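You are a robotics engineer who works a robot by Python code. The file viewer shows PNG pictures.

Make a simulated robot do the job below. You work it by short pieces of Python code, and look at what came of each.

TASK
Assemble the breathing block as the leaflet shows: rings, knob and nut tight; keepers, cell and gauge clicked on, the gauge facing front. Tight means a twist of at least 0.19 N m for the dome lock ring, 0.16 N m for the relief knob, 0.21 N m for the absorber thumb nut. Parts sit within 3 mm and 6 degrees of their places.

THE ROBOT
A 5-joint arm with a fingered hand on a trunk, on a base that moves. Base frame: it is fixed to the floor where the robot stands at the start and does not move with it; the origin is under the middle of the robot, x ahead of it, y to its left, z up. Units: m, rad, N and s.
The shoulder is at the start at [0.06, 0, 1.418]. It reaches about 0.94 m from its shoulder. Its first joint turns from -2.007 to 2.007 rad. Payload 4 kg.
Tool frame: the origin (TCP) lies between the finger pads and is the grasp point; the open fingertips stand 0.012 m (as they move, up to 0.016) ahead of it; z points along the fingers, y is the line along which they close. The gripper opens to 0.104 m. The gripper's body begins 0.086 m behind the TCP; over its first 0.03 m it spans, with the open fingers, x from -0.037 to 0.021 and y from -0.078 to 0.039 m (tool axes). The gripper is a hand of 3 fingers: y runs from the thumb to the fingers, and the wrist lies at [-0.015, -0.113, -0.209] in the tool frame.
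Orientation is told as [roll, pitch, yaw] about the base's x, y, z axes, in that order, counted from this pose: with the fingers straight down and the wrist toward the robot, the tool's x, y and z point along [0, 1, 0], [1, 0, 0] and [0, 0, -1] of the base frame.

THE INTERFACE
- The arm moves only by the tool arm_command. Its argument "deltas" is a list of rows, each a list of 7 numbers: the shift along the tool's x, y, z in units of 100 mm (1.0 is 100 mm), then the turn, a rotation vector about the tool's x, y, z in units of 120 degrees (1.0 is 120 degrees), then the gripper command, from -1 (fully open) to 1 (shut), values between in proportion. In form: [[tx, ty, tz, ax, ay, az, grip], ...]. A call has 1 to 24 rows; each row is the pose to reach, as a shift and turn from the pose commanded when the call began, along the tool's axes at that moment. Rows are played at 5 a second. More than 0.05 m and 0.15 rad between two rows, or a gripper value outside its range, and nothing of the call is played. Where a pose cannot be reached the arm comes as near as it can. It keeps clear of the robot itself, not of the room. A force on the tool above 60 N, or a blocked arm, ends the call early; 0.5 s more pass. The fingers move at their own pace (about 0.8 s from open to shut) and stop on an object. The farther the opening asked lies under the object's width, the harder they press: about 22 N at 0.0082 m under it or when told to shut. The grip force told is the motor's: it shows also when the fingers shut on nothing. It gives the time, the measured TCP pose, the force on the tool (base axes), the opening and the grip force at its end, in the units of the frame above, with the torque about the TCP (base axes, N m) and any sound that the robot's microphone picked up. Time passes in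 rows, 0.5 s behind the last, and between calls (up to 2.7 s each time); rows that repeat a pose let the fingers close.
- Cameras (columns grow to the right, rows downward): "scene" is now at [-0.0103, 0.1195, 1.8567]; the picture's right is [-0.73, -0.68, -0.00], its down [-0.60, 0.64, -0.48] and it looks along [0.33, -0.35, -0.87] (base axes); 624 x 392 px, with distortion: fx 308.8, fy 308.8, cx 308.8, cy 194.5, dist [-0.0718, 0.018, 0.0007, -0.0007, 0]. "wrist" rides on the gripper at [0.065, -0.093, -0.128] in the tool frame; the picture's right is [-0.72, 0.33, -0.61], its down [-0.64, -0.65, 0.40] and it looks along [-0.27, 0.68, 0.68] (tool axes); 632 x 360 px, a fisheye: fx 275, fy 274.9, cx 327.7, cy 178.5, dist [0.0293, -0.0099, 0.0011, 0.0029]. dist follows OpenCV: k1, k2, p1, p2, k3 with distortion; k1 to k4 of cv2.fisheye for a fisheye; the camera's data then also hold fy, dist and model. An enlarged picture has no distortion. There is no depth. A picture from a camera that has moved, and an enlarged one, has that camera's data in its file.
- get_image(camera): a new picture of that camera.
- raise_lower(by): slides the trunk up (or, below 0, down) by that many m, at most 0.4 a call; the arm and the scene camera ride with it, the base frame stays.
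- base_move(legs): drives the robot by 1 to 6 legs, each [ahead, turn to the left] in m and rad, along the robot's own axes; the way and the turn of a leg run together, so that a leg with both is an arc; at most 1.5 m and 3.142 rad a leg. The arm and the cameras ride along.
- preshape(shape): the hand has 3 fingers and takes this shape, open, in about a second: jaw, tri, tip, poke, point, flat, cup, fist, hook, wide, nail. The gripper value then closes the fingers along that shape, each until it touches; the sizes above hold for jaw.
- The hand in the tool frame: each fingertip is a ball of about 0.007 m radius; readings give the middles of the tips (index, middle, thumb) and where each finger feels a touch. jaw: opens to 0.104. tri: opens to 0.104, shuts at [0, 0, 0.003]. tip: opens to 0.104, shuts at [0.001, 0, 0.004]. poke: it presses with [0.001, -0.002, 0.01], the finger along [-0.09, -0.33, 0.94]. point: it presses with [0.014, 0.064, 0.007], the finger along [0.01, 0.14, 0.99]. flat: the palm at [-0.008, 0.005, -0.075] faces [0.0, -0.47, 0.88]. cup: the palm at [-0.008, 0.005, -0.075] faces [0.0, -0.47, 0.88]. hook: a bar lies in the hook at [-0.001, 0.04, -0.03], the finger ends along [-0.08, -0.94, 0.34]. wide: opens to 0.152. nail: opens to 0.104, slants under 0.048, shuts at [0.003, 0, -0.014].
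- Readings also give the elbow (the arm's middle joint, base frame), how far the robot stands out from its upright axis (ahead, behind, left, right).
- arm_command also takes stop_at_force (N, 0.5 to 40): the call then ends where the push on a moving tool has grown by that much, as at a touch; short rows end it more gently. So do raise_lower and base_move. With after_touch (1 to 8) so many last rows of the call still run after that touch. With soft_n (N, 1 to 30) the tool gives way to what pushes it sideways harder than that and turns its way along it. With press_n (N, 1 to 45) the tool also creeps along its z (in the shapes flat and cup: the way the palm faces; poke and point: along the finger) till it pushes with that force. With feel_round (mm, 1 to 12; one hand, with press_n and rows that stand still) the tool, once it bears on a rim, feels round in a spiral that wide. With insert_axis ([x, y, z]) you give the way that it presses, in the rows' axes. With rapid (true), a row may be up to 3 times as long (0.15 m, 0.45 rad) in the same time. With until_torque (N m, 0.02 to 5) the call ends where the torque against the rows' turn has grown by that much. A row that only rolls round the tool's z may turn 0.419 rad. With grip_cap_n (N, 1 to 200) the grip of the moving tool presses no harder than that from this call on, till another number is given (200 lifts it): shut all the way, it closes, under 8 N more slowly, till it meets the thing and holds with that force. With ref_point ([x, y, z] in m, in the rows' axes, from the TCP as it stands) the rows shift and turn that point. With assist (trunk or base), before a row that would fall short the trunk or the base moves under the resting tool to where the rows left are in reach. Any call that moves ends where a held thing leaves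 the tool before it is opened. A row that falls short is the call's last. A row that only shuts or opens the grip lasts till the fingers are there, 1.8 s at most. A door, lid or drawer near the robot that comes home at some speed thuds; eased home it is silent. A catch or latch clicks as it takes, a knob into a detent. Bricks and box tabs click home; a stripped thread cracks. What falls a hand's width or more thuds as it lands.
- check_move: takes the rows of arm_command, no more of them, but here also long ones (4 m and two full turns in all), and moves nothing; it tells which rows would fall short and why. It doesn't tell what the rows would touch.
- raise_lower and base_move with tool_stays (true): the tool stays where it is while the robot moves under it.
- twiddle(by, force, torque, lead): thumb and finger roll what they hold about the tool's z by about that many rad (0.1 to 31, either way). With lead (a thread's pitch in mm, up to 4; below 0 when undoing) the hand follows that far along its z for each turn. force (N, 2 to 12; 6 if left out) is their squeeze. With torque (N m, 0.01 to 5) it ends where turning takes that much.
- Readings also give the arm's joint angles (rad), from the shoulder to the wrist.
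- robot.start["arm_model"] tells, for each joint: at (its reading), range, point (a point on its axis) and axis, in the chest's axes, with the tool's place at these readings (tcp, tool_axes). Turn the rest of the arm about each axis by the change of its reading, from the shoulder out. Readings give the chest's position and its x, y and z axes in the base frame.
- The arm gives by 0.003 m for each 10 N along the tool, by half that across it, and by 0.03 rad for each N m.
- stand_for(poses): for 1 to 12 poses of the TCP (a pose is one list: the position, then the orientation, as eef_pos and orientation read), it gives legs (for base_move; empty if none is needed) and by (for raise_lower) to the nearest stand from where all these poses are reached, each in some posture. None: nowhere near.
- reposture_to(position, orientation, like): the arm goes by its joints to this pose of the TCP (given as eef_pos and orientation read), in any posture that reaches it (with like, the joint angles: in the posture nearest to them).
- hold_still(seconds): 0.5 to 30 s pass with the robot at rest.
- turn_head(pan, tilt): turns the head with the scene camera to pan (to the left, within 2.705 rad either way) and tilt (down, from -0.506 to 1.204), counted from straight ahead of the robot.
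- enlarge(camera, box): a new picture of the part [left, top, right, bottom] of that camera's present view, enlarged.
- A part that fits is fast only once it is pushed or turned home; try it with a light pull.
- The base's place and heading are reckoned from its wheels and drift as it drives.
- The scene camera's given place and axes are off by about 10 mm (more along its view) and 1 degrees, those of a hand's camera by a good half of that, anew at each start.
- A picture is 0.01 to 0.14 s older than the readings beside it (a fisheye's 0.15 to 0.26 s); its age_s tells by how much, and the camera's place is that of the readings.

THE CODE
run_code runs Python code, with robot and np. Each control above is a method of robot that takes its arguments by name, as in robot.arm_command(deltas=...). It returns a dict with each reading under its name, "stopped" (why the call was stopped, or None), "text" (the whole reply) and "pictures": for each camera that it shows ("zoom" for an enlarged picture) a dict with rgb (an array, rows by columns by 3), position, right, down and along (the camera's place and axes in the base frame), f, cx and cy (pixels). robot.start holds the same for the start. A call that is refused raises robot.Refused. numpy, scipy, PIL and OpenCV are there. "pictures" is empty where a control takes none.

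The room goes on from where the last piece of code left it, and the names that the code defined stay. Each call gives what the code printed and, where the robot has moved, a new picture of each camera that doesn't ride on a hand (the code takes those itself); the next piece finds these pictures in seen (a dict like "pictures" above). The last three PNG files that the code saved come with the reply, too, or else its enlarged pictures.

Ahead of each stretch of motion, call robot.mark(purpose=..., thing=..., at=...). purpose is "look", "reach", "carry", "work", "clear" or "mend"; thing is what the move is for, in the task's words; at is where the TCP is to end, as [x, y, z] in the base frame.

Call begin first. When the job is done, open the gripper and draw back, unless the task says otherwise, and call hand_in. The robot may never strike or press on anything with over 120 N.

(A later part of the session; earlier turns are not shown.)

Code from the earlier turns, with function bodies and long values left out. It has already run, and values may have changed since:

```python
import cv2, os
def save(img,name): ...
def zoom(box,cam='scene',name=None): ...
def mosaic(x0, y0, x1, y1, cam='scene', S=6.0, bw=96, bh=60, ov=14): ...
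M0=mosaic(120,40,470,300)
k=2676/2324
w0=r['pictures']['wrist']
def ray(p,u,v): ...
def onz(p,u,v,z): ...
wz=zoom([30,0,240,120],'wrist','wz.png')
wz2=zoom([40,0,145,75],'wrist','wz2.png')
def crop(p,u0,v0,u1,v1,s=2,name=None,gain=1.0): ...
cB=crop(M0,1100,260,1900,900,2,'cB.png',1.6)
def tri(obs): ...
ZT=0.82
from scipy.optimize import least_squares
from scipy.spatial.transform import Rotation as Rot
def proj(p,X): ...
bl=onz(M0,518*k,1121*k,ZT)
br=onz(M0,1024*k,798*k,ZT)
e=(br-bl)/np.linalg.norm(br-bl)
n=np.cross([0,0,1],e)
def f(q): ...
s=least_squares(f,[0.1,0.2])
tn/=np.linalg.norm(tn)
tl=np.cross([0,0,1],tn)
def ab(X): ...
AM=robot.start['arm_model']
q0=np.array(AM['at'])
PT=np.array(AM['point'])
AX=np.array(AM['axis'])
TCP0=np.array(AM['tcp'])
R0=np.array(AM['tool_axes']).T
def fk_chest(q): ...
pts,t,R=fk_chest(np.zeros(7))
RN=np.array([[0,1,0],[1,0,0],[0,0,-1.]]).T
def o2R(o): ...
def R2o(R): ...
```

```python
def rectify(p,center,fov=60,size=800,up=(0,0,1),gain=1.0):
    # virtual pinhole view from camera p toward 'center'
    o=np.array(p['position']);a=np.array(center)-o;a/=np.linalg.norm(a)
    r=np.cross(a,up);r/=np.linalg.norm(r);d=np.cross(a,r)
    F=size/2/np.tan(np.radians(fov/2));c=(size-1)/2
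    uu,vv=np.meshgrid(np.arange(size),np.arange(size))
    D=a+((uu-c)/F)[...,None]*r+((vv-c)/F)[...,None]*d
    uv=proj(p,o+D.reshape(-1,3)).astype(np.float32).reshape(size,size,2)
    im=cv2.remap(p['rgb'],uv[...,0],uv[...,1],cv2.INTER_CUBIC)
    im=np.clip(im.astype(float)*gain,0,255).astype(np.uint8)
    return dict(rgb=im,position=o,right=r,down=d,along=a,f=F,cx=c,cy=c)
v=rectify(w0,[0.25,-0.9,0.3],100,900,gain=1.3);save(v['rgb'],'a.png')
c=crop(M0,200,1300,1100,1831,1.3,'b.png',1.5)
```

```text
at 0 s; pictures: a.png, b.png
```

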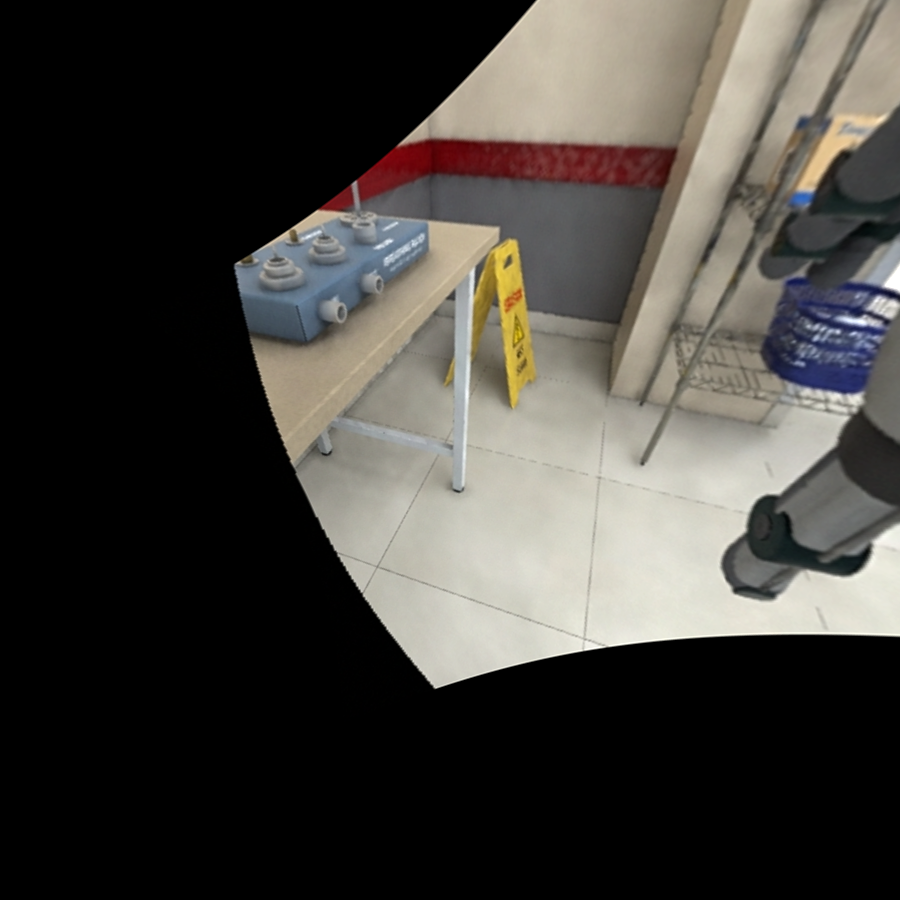

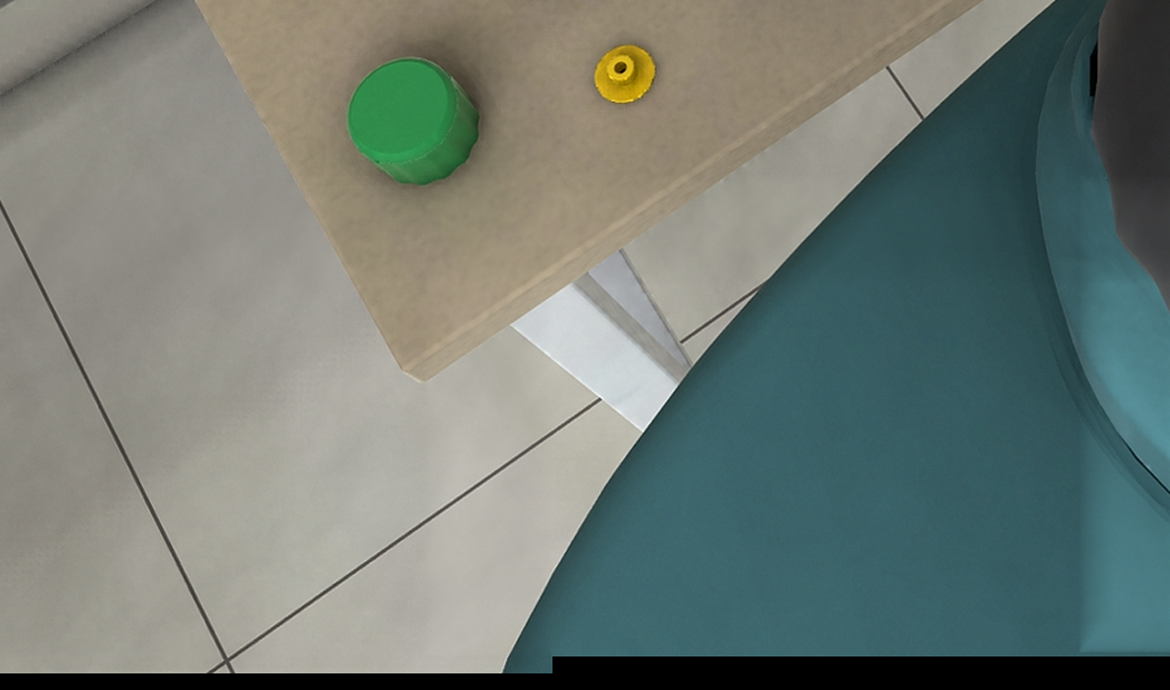

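```python
LO=np.array([r_[0] for r_ in AM['range']]);HI=np.array([r_[1] for r_ in AM['range']])
IDX=[0,1,3,5,6]
ST=robot.start
def chestT(st=None):
    st=st or ST
    return np.array(st['chest position']),np.array(st['chest axes']).T
def rows_from(p0,R0_,poses,grips):
    rows=[]
    for (p,R),g in zip(poses,grips):
        t=R0_.T@(np.array(p)-p0)/0.1
        rv=Rot.from_matrix(R0_.T@R).as_rotvec()/np.radians(120)
        rows.append([float(x) for x in (*t,*rv,g)])
    return rows
def qpose(q,st=None):
    c,C=chestT(st);pts,t,R=fk_chest(q);return c+C@t,C@R
p0=np.array(ST['eef_pos']);Rs=o2R(ST['orientation'])
def chk(qs):
    poses=[qpose(np.array(q)) for q in qs]
    r=robot.check_move(deltas=rows_from(p0,Rs,poses,[-1]*len(poses)))
    return r,poses
r,poses=chk([[0,1.684,0,2.328,0,-2.0,0.04]])
print(poses[0][0]);print(r)
r,poses=chk([[1.775,1.9,0,1.6,0,-0.5,0.0],[0,1.9,0,1.6,0,-0.5,0.0],[0,2.4,0,1.6,0,0.5,0.0]])
print([p[0] for p in poses]);print(r)
```

```text
[0.3448 0.0165 0.954 ]
{'stopped': None, 'text': 'would fall short: row 1 (row 1: joint 4 at its end (1 is at the shoulder); short by 0.439 m and 1.763 rad; another posture of the arm reaches the last pose; with assist the robot looks for a place from which the rows are in reach)\nfingertips at the last pose, as now bent (base frame): [[0.397, 0.021, 0.978], [0.398, 0.004, 0.977], [0.293, 0.018, 0.925]]', 'would fall short': 'row 1 (row 1: joint 4 at its end (1 is at the shoulder); short by 0.439 m and 1.763 rad; another posture of the arm reaches the last pose; with assist the robot looks for a place from which the rows are in reach)', 'fingertips at the last pose, as now bent (base frame)': [[0.397, 0.021, 0.978], [0.398, 0.004, 0.977], [0.293, 0.018, 0.925]], 'pictures': {}}
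[array([ 0.0314, -0.2165,  0.6901]), array([0.2788, 0.0151, 0.6901]), array([-0.2191,  0.0152,  0.8677])]
{'stopped': None, 'text': "would fall short: row 2, 3 (row 2: the arm can't take that pose from this posture; short by 0.16 m and 0.855 rad; no clear posture reaches the last pose from here; it does with the base -0.3 m ahead and 0.0 to the left; with assist the robot looks for a place from which the rows are in reach)\nfingertips at the last pose, as now bent (base frame): [[-0.247, 0.021, 0.816], [-0.248, 0.004, 0.815], [-0.197, 0.015, 0.922]]", 'would fall short': "row 2, 3 (row 2: the arm can't take that pose from this posture; short by 0.16 m and 0.855 rad; no clear posture reaches the last pose from here; it does with the base -0.3 m ahead and 0.0 to the left; with assist the robot looks for a place from which the rows are in reach)", 'fingertips at the last pose, as now bent (base frame)': [[-0.247, 0.021, 0.816], [-0.248, 0.004, 0.815], [-0.197, 0.015, 0.922]], 'pictures': {}}
at 0 s; pictures: scene
```

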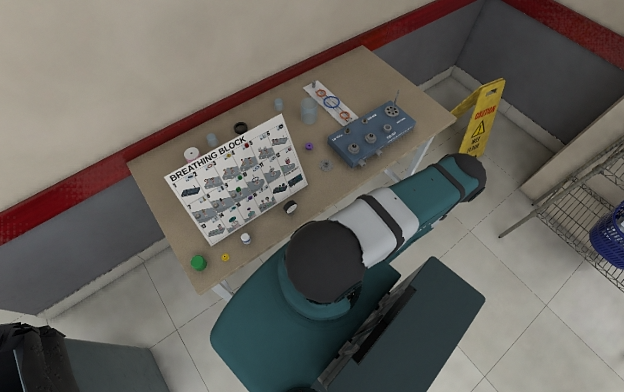

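```python
def full(x):
    q=np.zeros(7);q[IDX]=x;return q
def ik(pos,zdir=(0,0,-1),st=None,q=None,dz=0.0):
    c,C=chestT(st);c=c+[0,0,dz]
    pl=C.T@(np.array(pos)-c);zl=C.T@np.array(zdir,float);zl/=np.linalg.norm(zl)
    if q is None: x0=np.array([-np.arctan2(pl[1],pl[0]-0.06),1.4,1.4,-0.3,0.0])
    else: x0=np.array(q)[IDX]
    def f(x):
        _,t,R=fk_chest(full(x));return np.r_[t-pl,0.3*(R[:,2]-zl)]
    s=least_squares(f,np.clip(x0,LO[IDX]+1e-3,HI[IDX]-1e-3),bounds=(LO[IDX],HI[IDX]),xtol=1e-10,ftol=1e-12)
    q=full(s.x);pts,t,R=fk_chest(q)
    return q,C@R,float(np.linalg.norm(s.fun)),c+pts@C.T
import time
t0=time.time()
for az in [0,-45,45]:
  print('az',az)
  for z in [1.15,1.05,0.95,0.9,0.83]:
    out=[]
    for r_ in [0.15,0.2,0.25,0.3,0.35,0.6,0.7,0.75]:
        pos=[0.06+r_*np.cos(np.radians(az)),r_*np.sin(np.radians(az)),z]
        q,R,e,_=ik(pos)
        s=robot.stand_for(poses=[[*map(float,pos),*map(float,R2o(R))]])
        out.append((r_,round(e,3),s.get('legs'),s.get('by')))
    print(z,[(a,b,'ok' if (not c and not d) else (len(c) if c else 0,d)) for a,b,c,d in out])
print(s,time.time()-t0)
```

```text
az 0
1.15 [(0.15, 0.183, (1, 0.0)), (0.2, 0.144, (1, 0.0)), (0.25, 0.104, (1, 0.0)), (0.3, 0.064, (1, 0.0)), (0.35, 0.023, (1, 0.0)), (0.6, 0.0, 'ok'), (0.7, 0.0, (1, 0.0)), (0.75, 0.0, (1, 0.0))]
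1.05 [(0.15, 0.101, 'ok'), (0.2, 0.089, (1, 0.0)), (0.25, 0.059, (1, 0.0)), (0.3, 0.024, (1, 0.0)), (0.35, 0.0, 'ok'), (0.6, 0.0, 'ok'), (0.7, 0.0, (1, 0.0)), (0.75, 0.0, (1, -0.1))]
0.95 [(0.15, 0.007, (2, 0.0)), (0.2, 0.0, 'ok'), (0.25, 0.0, 'ok'), (0.3, 0.0, 'ok'), (0.35, 0.0, 'ok'), (0.6, 0.0, 'ok'), (0.7, 0.0, (1, -0.1)), (0.75, 0.0, (1, -0.2))]
0.9 [(0.15, 0.0, 'ok'), (0.2, 0.0, 'ok'), (0.25, 0.0, 'ok'), (0.3, 0.0, 'ok'), (0.35, 0.0, 'ok'), (0.6, 0.0, (0, -0.1)), (0.7, 0.0, (1, -0.1)), (0.75, 0.008, (1, -0.3))]
0.83 [(0.15, 0.0, 'ok'), (0.2, 0.0, 'ok'), (0.25, 0.0, 'ok'), (0.3, 0.0, 'ok'), (0.35, 0.0, 'ok'), (0.6, 0.0, (0, -0.1)), (0.7, 0.0, (1, -0.2)), (0.75, 0.039, (1, -0.3))]
az -45
1.15 [(0.15, 0.182, (3, 0.0)), (0.2, 0.144, (3, -0.2)), (0.25, 0.104, (3, 0.0)), (0.3, 0.064, (3, 0.0)), (0.35, 0.023, (0, -0.2)), (0.6, 0.0, 'ok'), (0.7, 0.0, (3, 0.0)), (0.75, 0.0, (3, 0.0))]
1.05 [(0.15, 0.101, 'ok'), (0.2, 0.088, (3, 0.0)), (0.25, 0.059, (3, 0.0)), (0.3, 0.024, (3, 0.0)), (0.35, 0.0, 'ok'), (0.6, 0.0, 'ok'), (0.7, 0.0, (3, 0.0)), (0.75, 0.0, (3, 0.0))]
0.95 [(0.15, 0.007, (3, 0.0)), (0.2, 0.0, (3, 0.0)), (0.25, 0.0, (3, 0.0)), (0.3, 0.0, 'ok'), (0.35, 0.0, 'ok'), (0.6, 0.0, 'ok'), (0.7, 0.0, (3, 0.0)), (0.75, 0.0, (3, -0.1))]
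0.9 [(0.15, 0.0, 'ok'), (0.2, 0.0, 'ok'), (0.25, 0.0, 'ok'), (0.3, 0.0, 'ok'), (0.35, 0.0, 'ok'), (0.6, 0.0, (0, -0.1)), (0.7, 0.0, (3, -0.1)), (0.75, 0.008, (3, -0.2))]
0.83 [(0.15, 0.0, 'ok'), (0.2, 0.0, 'ok'), (0.25, 0.0, 'ok'), (0.3, 0.0, 'ok'), (0.35, 0.0, 'ok'), (0.6, 0.0, (0, -0.1)), (0.7, 0.0, (3, -0.1)), (0.75, 0.039, (3, -0.2))]
az 45
1.15 [(0.15, 0.182, (3, 0.0)), (0.2, 0.144, (3, -0.2)), (0.25, 0.104, (3, 0.0)), (0.3, 0.064, (3, 0.0)), (0.35, 0.023, (0, -0.2)), (0.6, 0.0, 'ok'), (0.7, 0.0, (3, 0.0)), (0.75, 0.0, (3, 0.0))]
1.05 [(0.15, 0.101, 'ok'), (0.2, 0.088, (3, 0.0)), (0.25, 0.059, (3, 0.0)), (0.3, 0.024, (3, 0.0)), (0.35, 0.0, 'ok'), (0.6, 0.0, 'ok'), (0.7, 0.0, (3, 0.0)), (0.75, 0.0, (3, 0.0))]
0.95 [(0.15, 0.007, (3, 0.0)), (0.2, 0.0, (3, 0.0)), (0.25, 0.0, (3, 0.0)), (0.3, 0.0, 'ok'), (0.35, 0.0, 'ok'), (0.6, 0.0, 'ok'), (0.7, 0.0, (3, 0.0)), (0.75, 0.0, (3, -0.1))]
0.9 [(0.15, 0.0, 'ok'), (0.2, 0.0, 'ok'), (0.25, 0.0, 'ok'), (0.3, 0.0, 'ok'), (0.35, 0.0, 'ok'), (0.6, 0.0, (0, -0.1)), (0.7, 0.0, (3, -0.1)), (0.75, 0.008, (3, -0.2))]
0.83 [(0.15, 0.0, 'ok'), (0.2, 0.0, 'ok'), (0.25, 0.0, 'ok'), (0.3, 0.0, 'ok'), (0.35, 0.0, 'ok'), (0.6, 0.0, (0, -0.1)), (0.7, 0.0, (3, -0.1)), (0.75, 0.039, (3, -0.2))]
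{'stopped': None, 'text': 'legs: [[0.0, 0.785], [0.1061, 0.0], [0.0, -0.785]]\nby: -0.2', 'legs': [[0.0, 0.785], [0.1061, 0.0], [0.0, -0.785]], 'by': -0.2, 'pictures': {}} 25.511013984680176
at 0 s; pictures: scene
```

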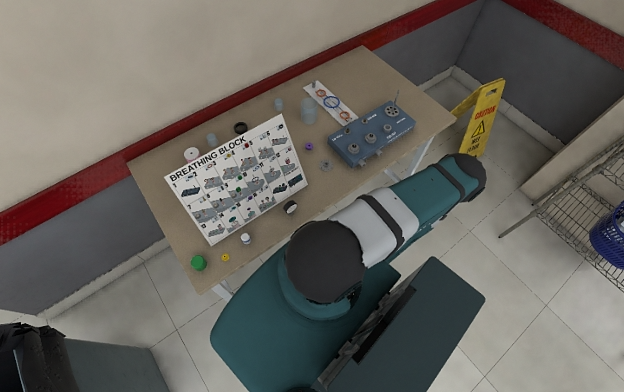

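```python
def probe(pos):
    pos=np.array(pos,float);rad=np.array([pos[0]-0.06,pos[1],0]);rad/=np.linalg.norm(rad)
    for tilt in [0,-25,-50,25]:
        zd=rad*np.sin(np.radians(tilt))+np.array([0,0,-np.cos(np.radians(tilt))])
        q,R,e,_=ik(pos,zd)
        if e>0.002: continue
        r=robot.check_move(deltas=rows_from(p0,Rs,[(pos,R)],[-1]))
        t=r['text'].split('\n')[0]
        if 'no clear posture' not in t and 'trunk' not in t: return 'ok'
    return 'X' if e<0.002 else '?'
for z in [0.85,0.72,0.6]:
    print('z',z)
    for x in [0.25,0.15,0.05,0.0]:
        print(x,[probe([x,y,z]) for y in [0.32,0.24,0.16,0.08,-0.08,-0.16,-0.24,-0.32]])
v=rectify(w0,[0.25,-0.9,0.3],100,900)
print('right front foot',ab(onz(v,458,491,0)),'right back foot',ab(onz(v,327,454,0)),'rack foot',ab(onz(v,643,464,0)),'sign',ab(onz(v,513,408,0)))
print('left leg',[ab(onz(M0,560*k,1330*k,z)) for z in (0.6,0.65,0.7)])
```

```text
z 0.85
0.25 ['ok', 'ok', 'ok', 'ok', 'ok', 'ok', 'ok', 'ok']
0.15 ['ok', 'ok', 'ok', 'ok', 'ok', 'ok', 'ok', 'ok']
0.05 ['ok', 'ok', 'ok', 'ok', 'ok', 'ok', 'ok', 'ok']
0.0 ['ok', 'ok', 'ok', '?', '?', '?', 'ok', 'ok']
z 0.72
0.25 ['ok', 'ok', 'ok', 'ok', 'ok', 'ok', 'ok', 'ok']
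0.15 ['ok', 'ok', 'ok', 'ok', 'ok', 'ok', 'ok', 'ok']
0.05 ['ok', 'ok', 'ok', 'ok', 'ok', 'ok', 'ok', 'ok']
0.0 ['ok', 'ok', 'ok', '?', '?', '?', 'ok', 'ok']
z 0.6
0.25 ['ok', 'ok', 'ok', 'ok', 'ok', 'ok', 'ok', 'ok']
0.15 ['ok', 'ok', 'ok', 'ok', 'ok', 'ok', 'ok', 'ok']
0.05 ['ok', 'ok', 'ok', 'ok', 'ok', 'ok', 'ok', 'ok']
0.0 ['ok', 'ok', 'ok', '?', '?', '?', 'ok', 'ok']
right front foot [ 0.4151 -0.9458  0.    ] right back foot [ 0.9529 -0.9391  0.    ] rack foot [-0.1919 -1.3188  0.    ] sign [ 0.3501 -1.4801  0.    ]
left leg [array([0.4045, 0.2396, 0.6   ]), array([0.3871, 0.2347, 0.65  ]), array([0.3698, 0.2298, 0.7   ])]
at 0 s; pictures: scene
```

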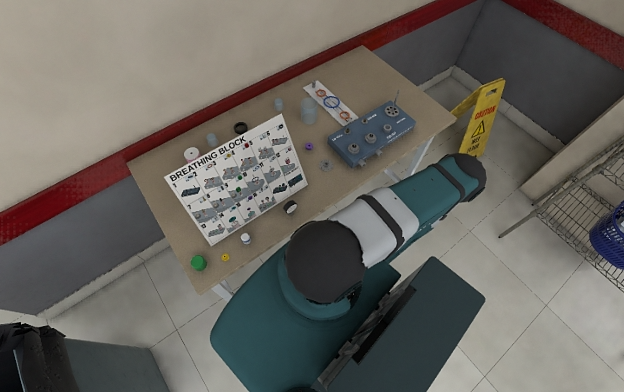

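```python
robot.mark(purpose='look',thing='floor round the base',at=list(ST['eef_pos']))
r=robot.turn_head(pan=1.3,tilt=1.204);print(r['text']);ST=r
```

```text
t: 2.4
eef_pos: [0.0189, -0.2822, 0.9558]
orientation: [0.043, -0.492, -1.813]
force: [0.1, 0.1, -0.6]
torque: [0.01, 0.01, -0.01]
finger_gap: 0.1036
gripper_force: 0.1
shape: jaw
fingertips: [[0.0059, 0.0582, 0.0032], [-0.0111, 0.0577, 0.0042], [-0.0005, -0.0586, 0.0024]]
joint angles: [1.775, 1.684, 0.0, 2.328, 0.0, -2.011, 0.042]
elbow: [-0.0091, -0.3274, 1.3445]
trunk travel left (down, up): [-0.931, 0.059]
robot x, y, heading: [0.0002, -0.0009, 0.001]
stands out: [0.286, 0.286, 0.326, 0.404]
chest position: [0.0008, -0.0001, 1.4184]
chest axes: [[1.0, 0.0, 0.0], [0.0, 1.0, 0.0], [0.0, 0.0, 1.0]]
head pan, tilt: [1.3, 1.199]
at 2 s; pictures: scene
```

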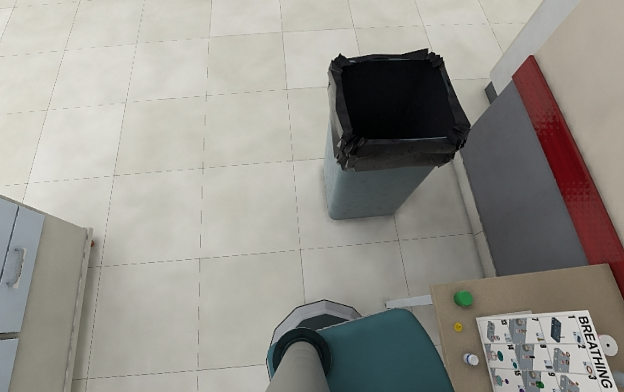

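```python
print({a:b for a,b in seen['scene'].items() if a!='rgb'})
S1=seen['scene']
cT=crop(M0,1130,270,1510,590,4,'cT.png',1.6)
M1=mosaic(440,270,610,378)
save(np.clip(M1['rgb']*1.2,0,255).astype(np.uint8),'m1.png')
```

```text
{'position': array([-0.0436,  0.232 ,  1.8477]), 'right': array([ 0.9635, -0.2677,  0.    ]), 'down': array([-0.2494, -0.8977, -0.3634]), 'along': array([ 0.0973,  0.3501, -0.9317]), 'f': 308.8, 'cx': 308.8, 'cy': 194.5, 'fy': 308.8, 'dist': array([-0.0718,  0.018 ,  0.0007, -0.0007,  0.    ]), 'model': 'radial', 'age_s': 0.035}
Traceback (most recent call last):
  File "code15", line 5, in <module>
    M1=mosaic(440,270,610,378)
  File "code3", line 8, in mosaic
    zs.append(zoom([int(x),int(y),int(x+bw),int(y+bh)],cam))
              ~~~~^^^^^^^^^^^^^^^^^^^^^^^^^^^^^^^^^^^^^^^^^
  File "code2", line 7, in zoom
    r=robot.enlarge(camera=cam,box=box)
Refused: 422 is not a number from 0 to 392
at 2 s; pictures: cT.png
```

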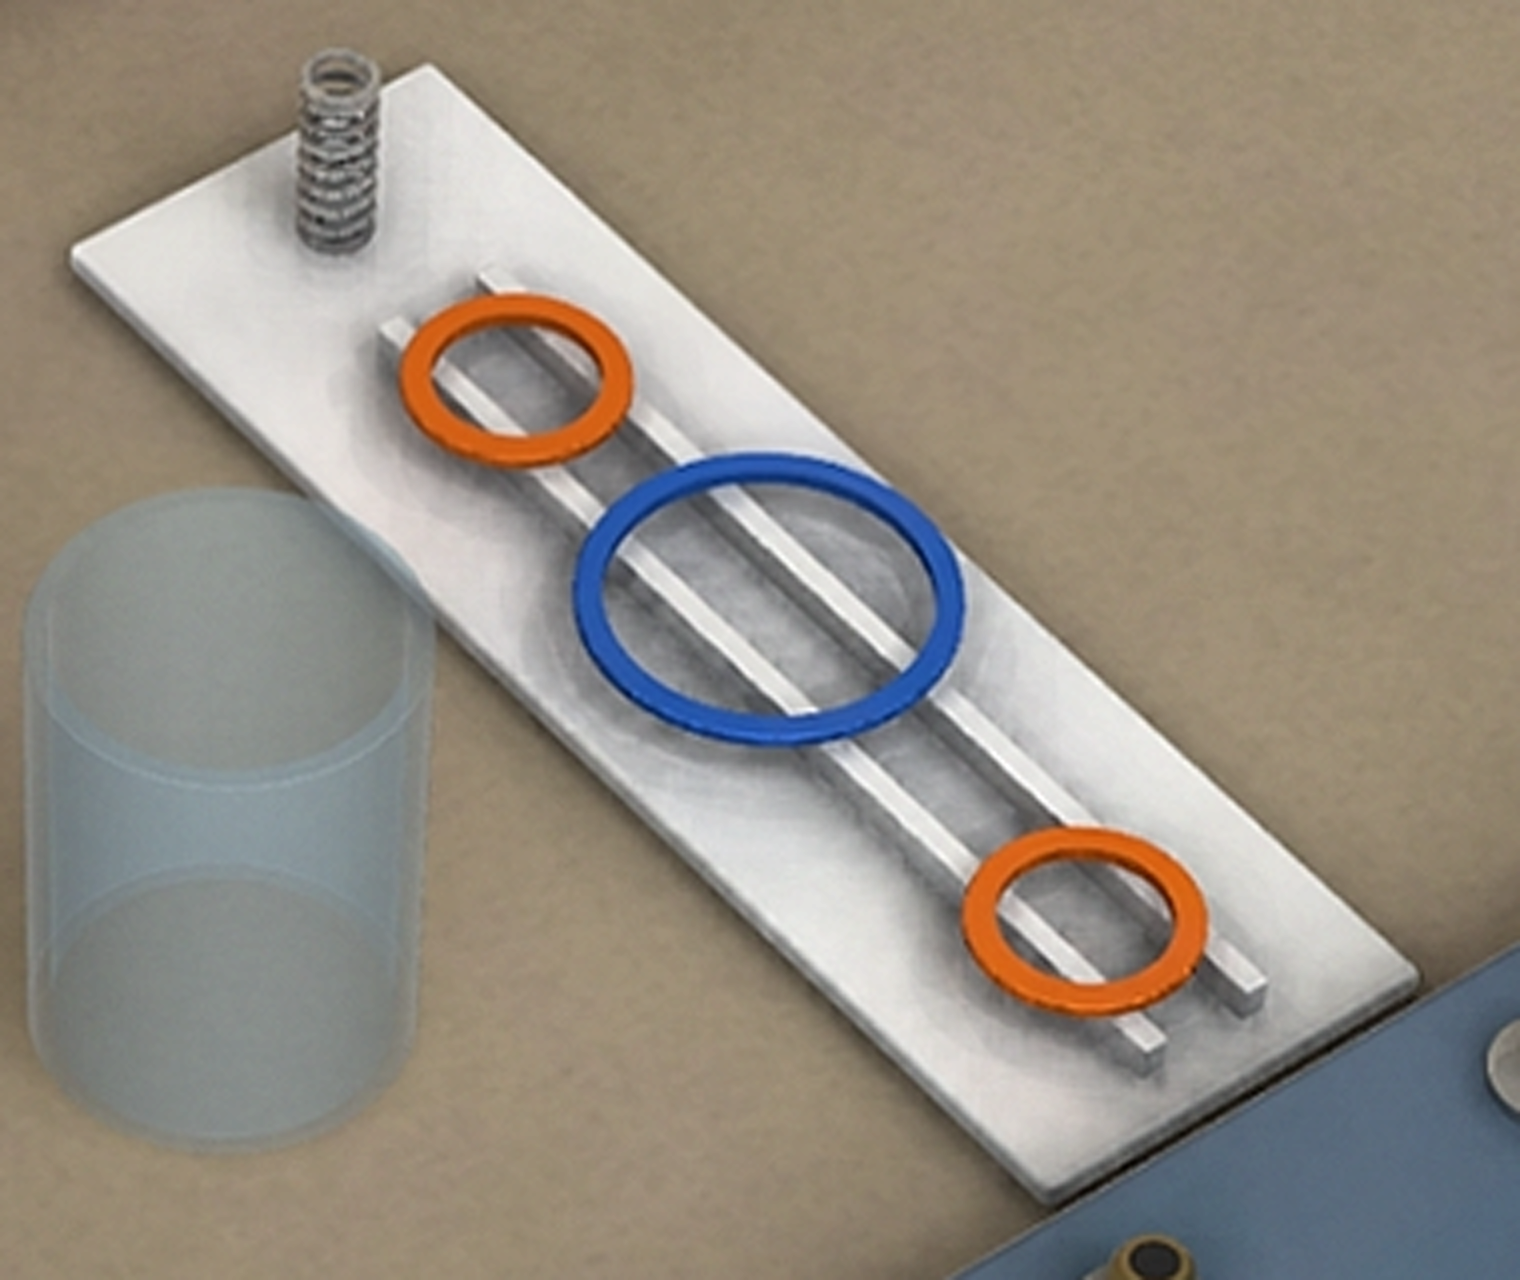

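```python
def mosaic(x0,y0,x1,y1,cam='scene',bw=96,bh=60,ov=12,F=1850.):
    Wc,Hc=(624,392) if cam=='scene' else (632,360)
    x0=max(0,x0);y0=max(0,y0);x1=min(Wc,x1);y1=min(Hc,y1)
    nx=max(1,int(np.ceil((x1-x0-ov)/(bw-ov))));ny=max(1,int(np.ceil((y1-y0-ov)/(bh-ov))))
    xs=np.linspace(x0,max(x0,x1-bw),nx);ys=np.linspace(y0,max(y0,y1-bh),ny)
    zs=[zoom([int(min(x,Wc-bw)),int(min(y,Hc-bh)),int(min(x,Wc-bw))+bw,int(min(y,Hc-bh))+bh],cam) for y in ys for x in xs]
    u0=min(-z['cx']*F/z['f'] for z in zs); v0=min(-z['cy']*F/z['f'] for z in zs)
    u1=max((z['rgb'].shape[1]-z['cx'])*F/z['f'] for z in zs); v1=max((z['rgb'].shape[0]-z['cy'])*F/z['f'] for z in zs)
    W=int(u1-u0);H=int(v1-v0)
    acc=np.zeros((H,W,3),np.float32);wt=np.zeros((H,W),np.float32)
    for z in zs:
        s=F/z['f']
        M=np.array([[s,0,-z['cx']*s-u0],[0,s,-z['cy']*s-v0]])
        h,w=z['rgb'].shape[:2]
        m=np.minimum.outer(np.minimum(np.arange(h),np.arange(h)[::-1]),np.minimum(np.arange(w),np.arange(w)[::-1])).astype(np.float32)
        m=np.clip(m-1,0,30)
        a=cv2.warpAffine(z['rgb'].astype(np.float32),M,(W,H),flags=cv2.INTER_CUBIC)
        mm=cv2.warpAffine(m,M,(W,H))
        acc+=a*mm[...,None];wt+=mm
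    img=np.clip(acc/np.maximum(wt,1e-6)[...,None],0,255).astype(np.uint8)
    d=dict(zs[0]); d.update(rgb=img,f=F,cx=-u0,cy=-v0)
    return d
M1=mosaic(440,270,624,392)
save(np.clip(M1['rgb']*1.2,0,255).astype(np.uint8),'m1.png')
def height(p,top,bot,zb):
    B=onz(p,*bot,zb)
    s=least_squares(lambda h: proj(p,B+[0,0,h[0]])[0]-np.array(top),[0.01]);return s.x[0],s.fun,ab(B)
print('rail h',height(cT,(1246,997),(1243,1022),0.824))
print('tray h',height(cT,(1046,1192),(1045,1206),0.82))
print('spring h',height(cT,(340,80),(336,226),0.824))
print('can h',height(cT,(230,636),(222,1005),0.82))
zr=0.832
for nm,u,v in [('rail L end l',1144,1051),('rail L end r',1165,1039),('rail R l',1246,997),('rail R r',1266,985),('rail L far',378,327),('rail R far',478,277)]:
    print(nm,ab(onz(cT,u,v,zr)))
for nm,l,r_,li,ri in [('or1',(399,377),(634,377),(431,377),(602,377)),('blue',(573,596),(965,596),(603,596),(934,596)),('or2',(962,917),(1209,917),(996,917),(1176,917))]:
    A,B,C,D=[onz(cT,*x,zr+0.003) for x in (l,r_,li,ri)];print(nm,ab((A+B)/2),np.linalg.norm(A-B),np.linalg.norm(C-D))
A,B=onz(cT,27,1005,.82),onz(cT,418,1005,.82);print('can',ab((A+B)/2),np.linalg.norm(A-B))
A,B=onz(cT,297,226,.824),onz(cT,375,226,.824);print('spring',ab((A+B)/2),np.linalg.norm(A-B))
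```

```text
rail h (np.float64(0.006544244422314196), array([0.9467, 0.1635]), array([ 0.6223, -0.6065,  0.824 ]))
tray h (np.float64(0.0037439985651551025), array([0.6569, 0.0944]), array([ 0.6126, -0.5514,  0.82  ]))
spring h (np.float64(0.03572857237111881), array([-1.9843, -0.0341]), array([ 0.889 , -0.5982,  0.824 ]))
can h (np.float64(0.09195876228450538), array([-8.3373, -0.0018]), array([ 0.7413, -0.46  ,  0.82  ]))
rail L end l [ 0.6227 -0.5818  0.832 ]
rail L end r [ 0.6226 -0.5868  0.832 ]
rail R l [ 0.6216 -0.6053  0.832 ]
rail R r [ 0.6216 -0.6102  0.832 ]
rail L far [ 0.8547 -0.5824  0.832 ]
rail R far [ 0.854  -0.6064  0.832 ]
or1 [ 0.8252 -0.5936  0.835 ] 0.04548371521579589 0.033096660859076435
blue [ 0.7506 -0.5963  0.835 ] 0.07437355309522799 0.0628001187029819
or2 [ 0.6522 -0.5922  0.835 ] 0.04554567001995534 0.03319117593365559
can [ 0.7412 -0.46    0.82  ] 0.07260016575687721
spring [ 0.889  -0.5982  0.824 ] 0.015474038626719772
at 2 s; pictures: m1.png
```

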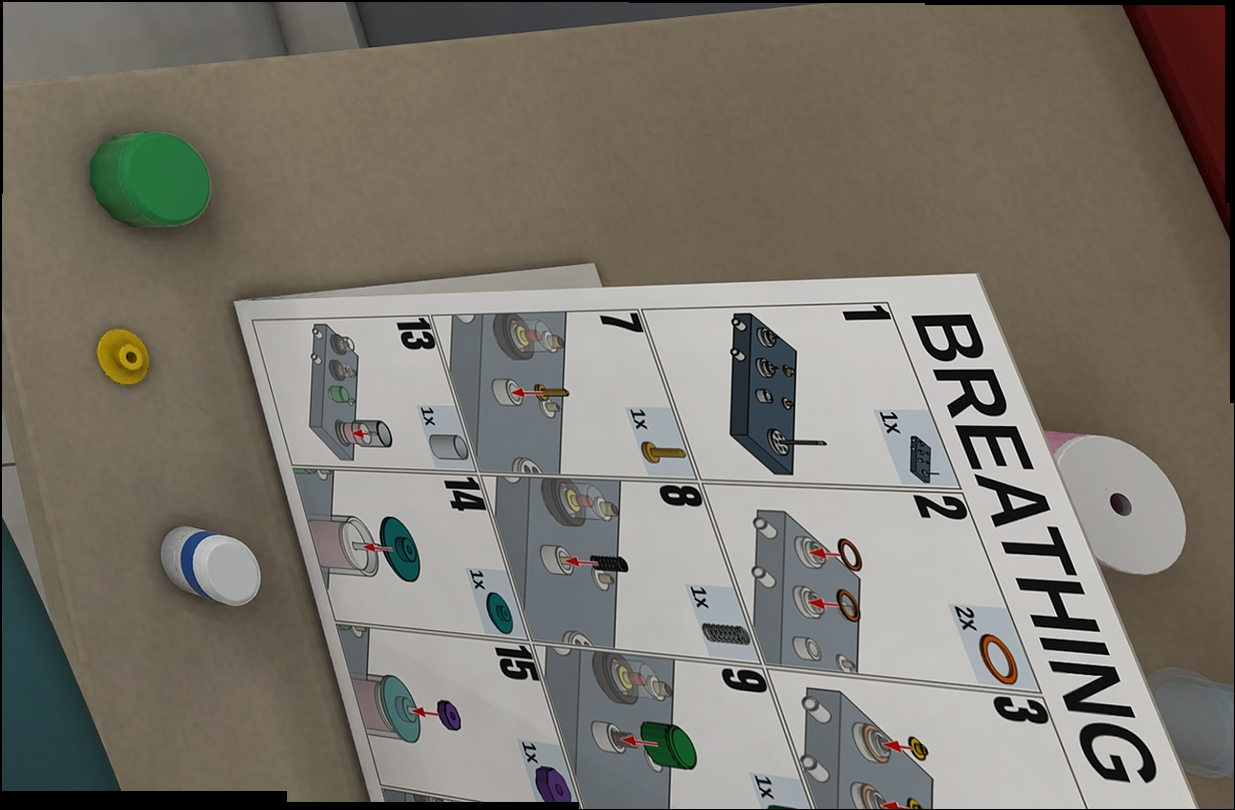

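```python
def AB(a,b,z): return tn*a+tl*b+np.array([0,0,z])
th=2*np.arctan2(0.14,0.26);Lr=0.26/np.sin(th)*th
hd=np.arctan2(tn[1],tn[0])
robot.mark(purpose='reach',thing='orange seal',at=[float(x) for x in AB(0.28,-0.42,0.956)])
r=robot.base_move(legs=[[0,float(hd-th-0.001)],[float(Lr),float(th)]]);print(r['text']);ST=r
r=robot.turn_head(pan=-0.45,tilt=1.1);ST=r;print(ST['robot x, y, heading'],ab(np.array(ST['chest position'])))
```

```text
t: 8.6
eef_pos: [0.183, -0.4701, 0.9559]
orientation: [0.042, -0.493, -2.029]
force: [-0.3, -1.1, -0.3]
torque: [-0.01, 0.02, 0.02]
finger_gap: 0.1036
gripper_force: 0.0
shape: jaw
fingertips: [[0.0059, 0.0582, 0.0032], [-0.0111, 0.0577, 0.0042], [-0.0005, -0.0586, 0.0024]]
joint angles: [1.775, 1.684, 0.0, 2.328, 0.0, -2.011, 0.042]
elbow: [0.1464, -0.5064, 1.3438]
trunk travel left (down, up): [-0.931, 0.059]
robot x, y, heading: [0.2229, -0.191, -0.216]
stands out: [0.286, 0.286, 0.326, 0.404]
chest position: [0.2247, -0.1916, 1.4173]
chest axes: [[0.9769, -0.2135, -0.0004], [0.2135, 0.9769, 0.0], [0.0004, -0.0001, 1.0]]
head pan, tilt: [1.3, 1.199]
[0.2229, -0.191, -0.216] [ 0.2549 -0.1483  1.4173]
at 11 s; pictures: scene
```

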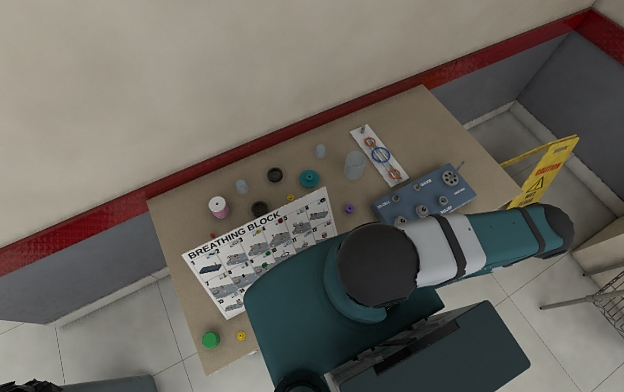

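```python
S2=seen['scene'];print({a:b for a,b in S2.items() if a!='rgb'})
M2=mosaic(140,80,530,385)
save(np.clip(M2['rgb']*1.3,0,255).astype(np.uint8),'m2.png');print(M2['rgb'].shape)
c=crop(M2,200,200,1400,1100,1.6,'c.png',1.5)
w2=robot.get_image(camera='wrist')['pictures']['wrist'];save(w2['rgb'],'w.png')
```

```text
{'position': array([ 0.2576, -0.0528,  1.8542]), 'right': array([-0.6178, -0.7863, -0.0001]), 'down': array([-0.7005,  0.5504, -0.4542]), 'along': array([ 0.3572, -0.2805, -0.8909]), 'f': 308.8, 'cx': 308.8, 'cy': 194.5, 'fy': 308.8, 'dist': array([-0.0718,  0.018 ,  0.0007, -0.0007,  0.    ]), 'model': 'radial', 'age_s': 0.027}
(1923, 2476, 3)
at 11 s; pictures: c.png, w.png
```

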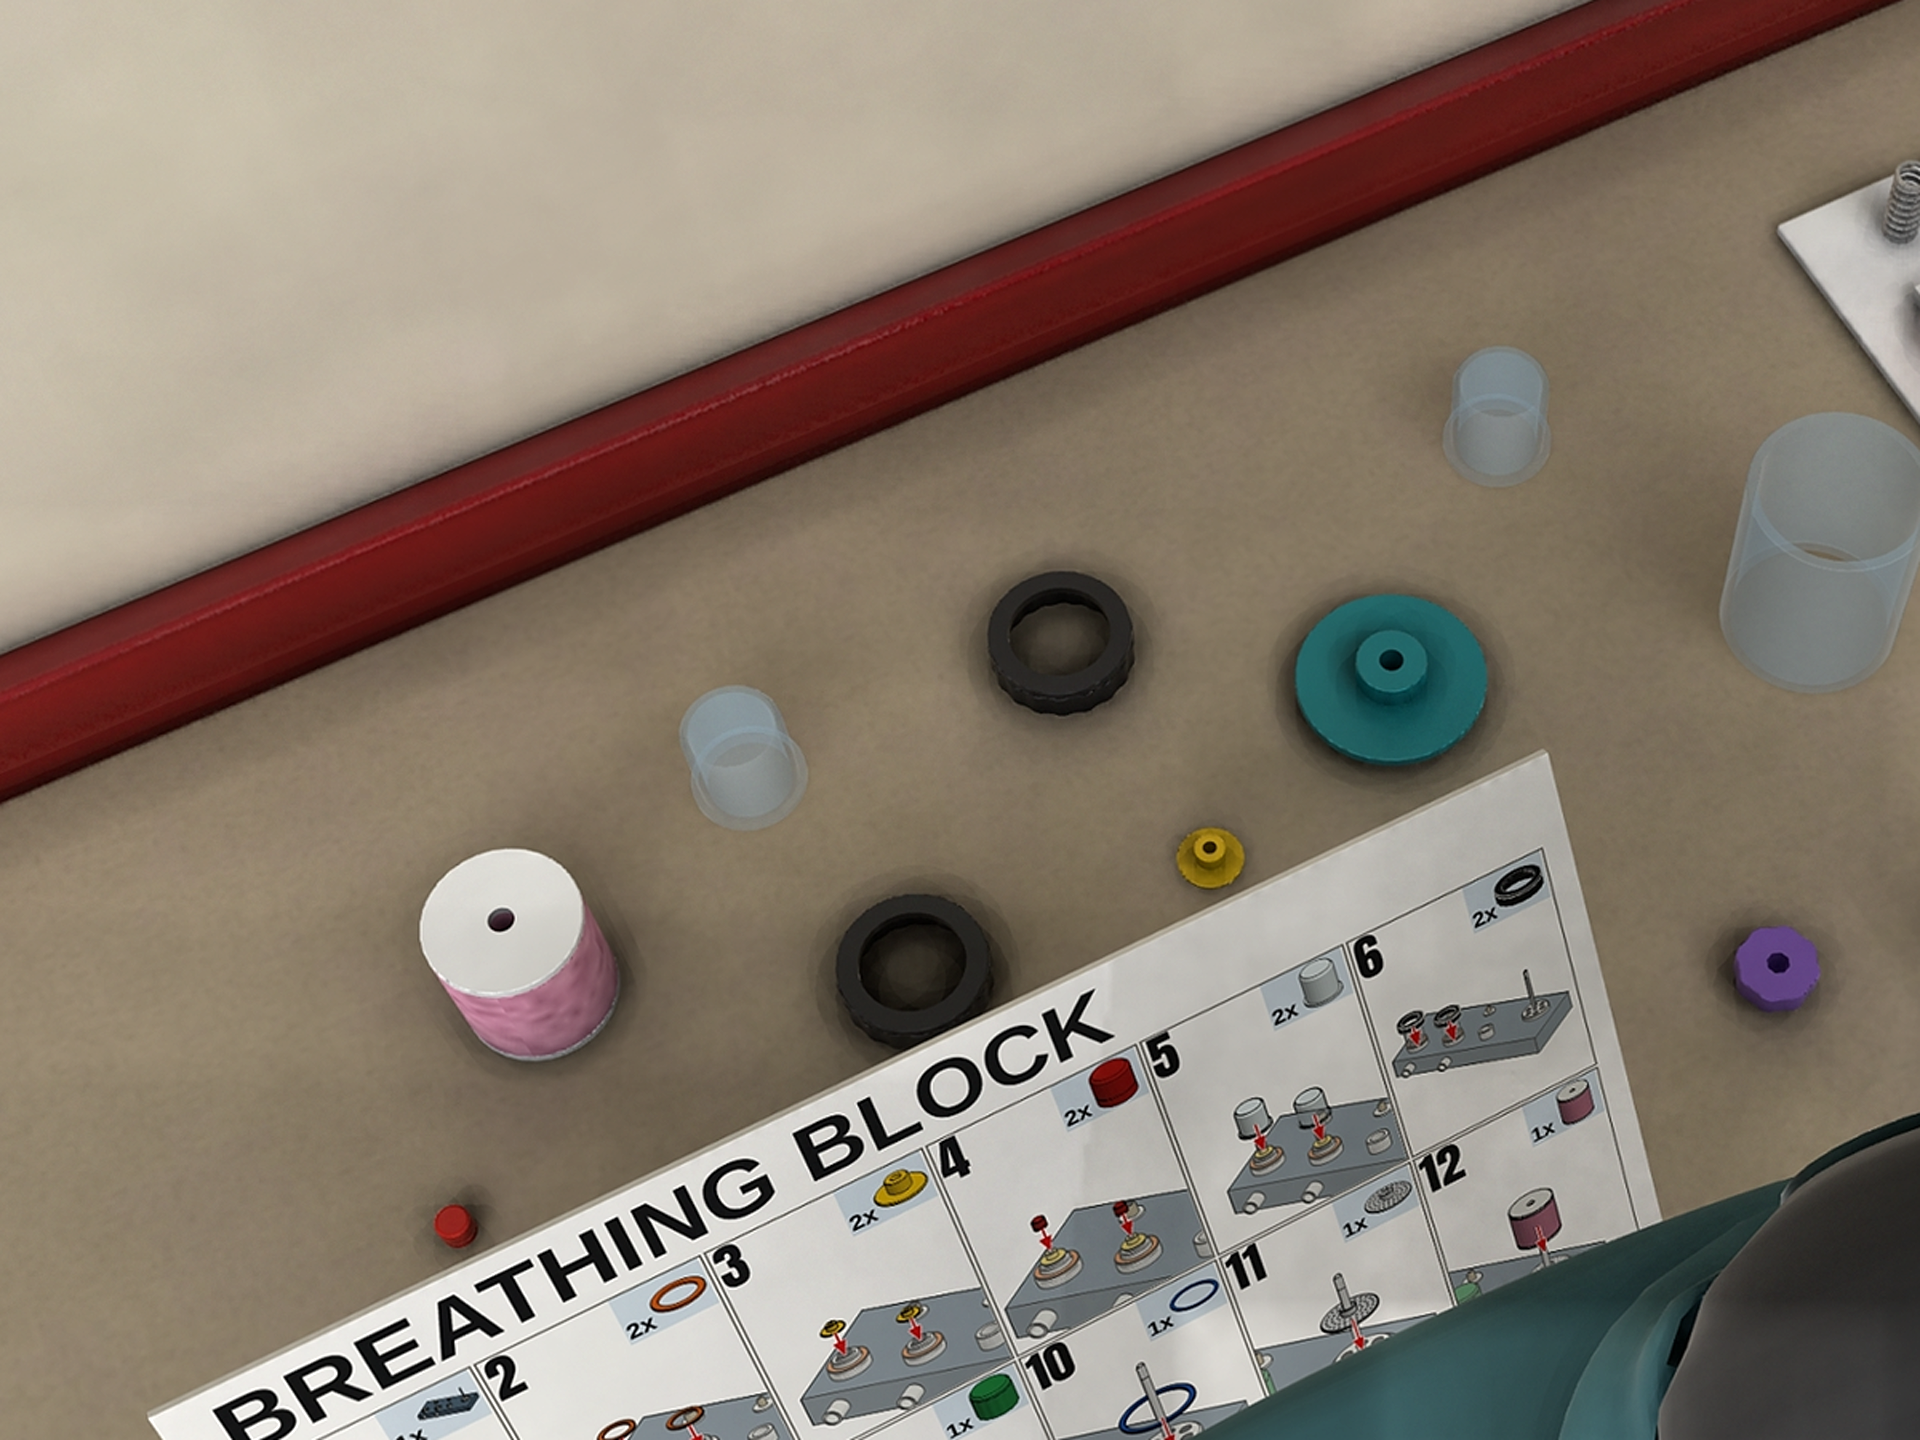

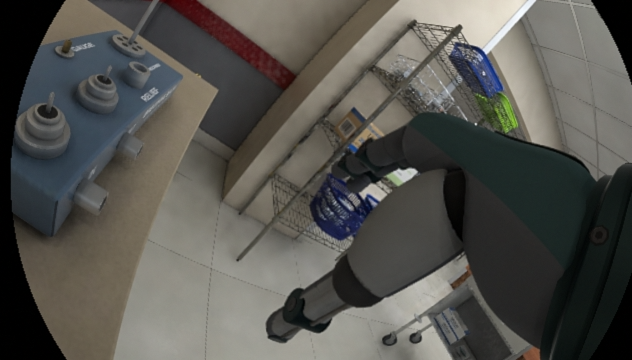

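```python
cC=c
for nm,u,v,h in [('keeper1',454,1221,.014),('cart',500,919,.07),('ringB',913,964,.022),('ringA',1061,636,.022),('disc2',1209,848,.01),('lid',1391,660,.02),('dome1',749,777,0),('dome2',1497,440,0),('nut',1778,963,.015),('leafTL',148,1412,.268),('leafTR',1546,749,.268)]:
    X=onz(cC,u,v,ZT+h);print(nm,X,ab(X))
cB2=crop(M2,1330,220,2180,950,1.8,'c.png',1.5)
```

```text
keeper1 [ 0.7507 -0.0104  0.834 ] [0.7404 0.1241 0.834 ]
cart [ 0.8134 -0.0835  0.89  ] [0.8153 0.0634 0.89  ]
ringB [ 0.7291 -0.1974  0.842 ] [ 0.7527 -0.0637  0.842 ]
ringA [ 0.8116 -0.3238  0.842 ] [ 0.8565 -0.1733  0.842 ]
disc2 [ 0.7048 -0.3169  0.83  ] [ 0.7502 -0.1856  0.83  ]
lid [ 0.7229 -0.4208  0.84  ] [ 0.7865 -0.2846  0.84  ]
dome1 [ 0.847 -0.195  0.82 ] [ 0.8682 -0.0403  0.82  ]
dome2 [ 0.7886 -0.5292  0.82  ] [ 0.8706 -0.3795  0.82  ]
nut [ 0.5307 -0.4557  0.835 ] [ 0.6037 -0.3533  0.835 ]
leafTL [0.6314 0.0694 1.088 ] [0.6088 0.1813 1.088 ]
leafTR [ 0.557  -0.3479  1.088 ] [ 0.6103 -0.2426  1.088 ]
at 11 s; pictures: c.png
```

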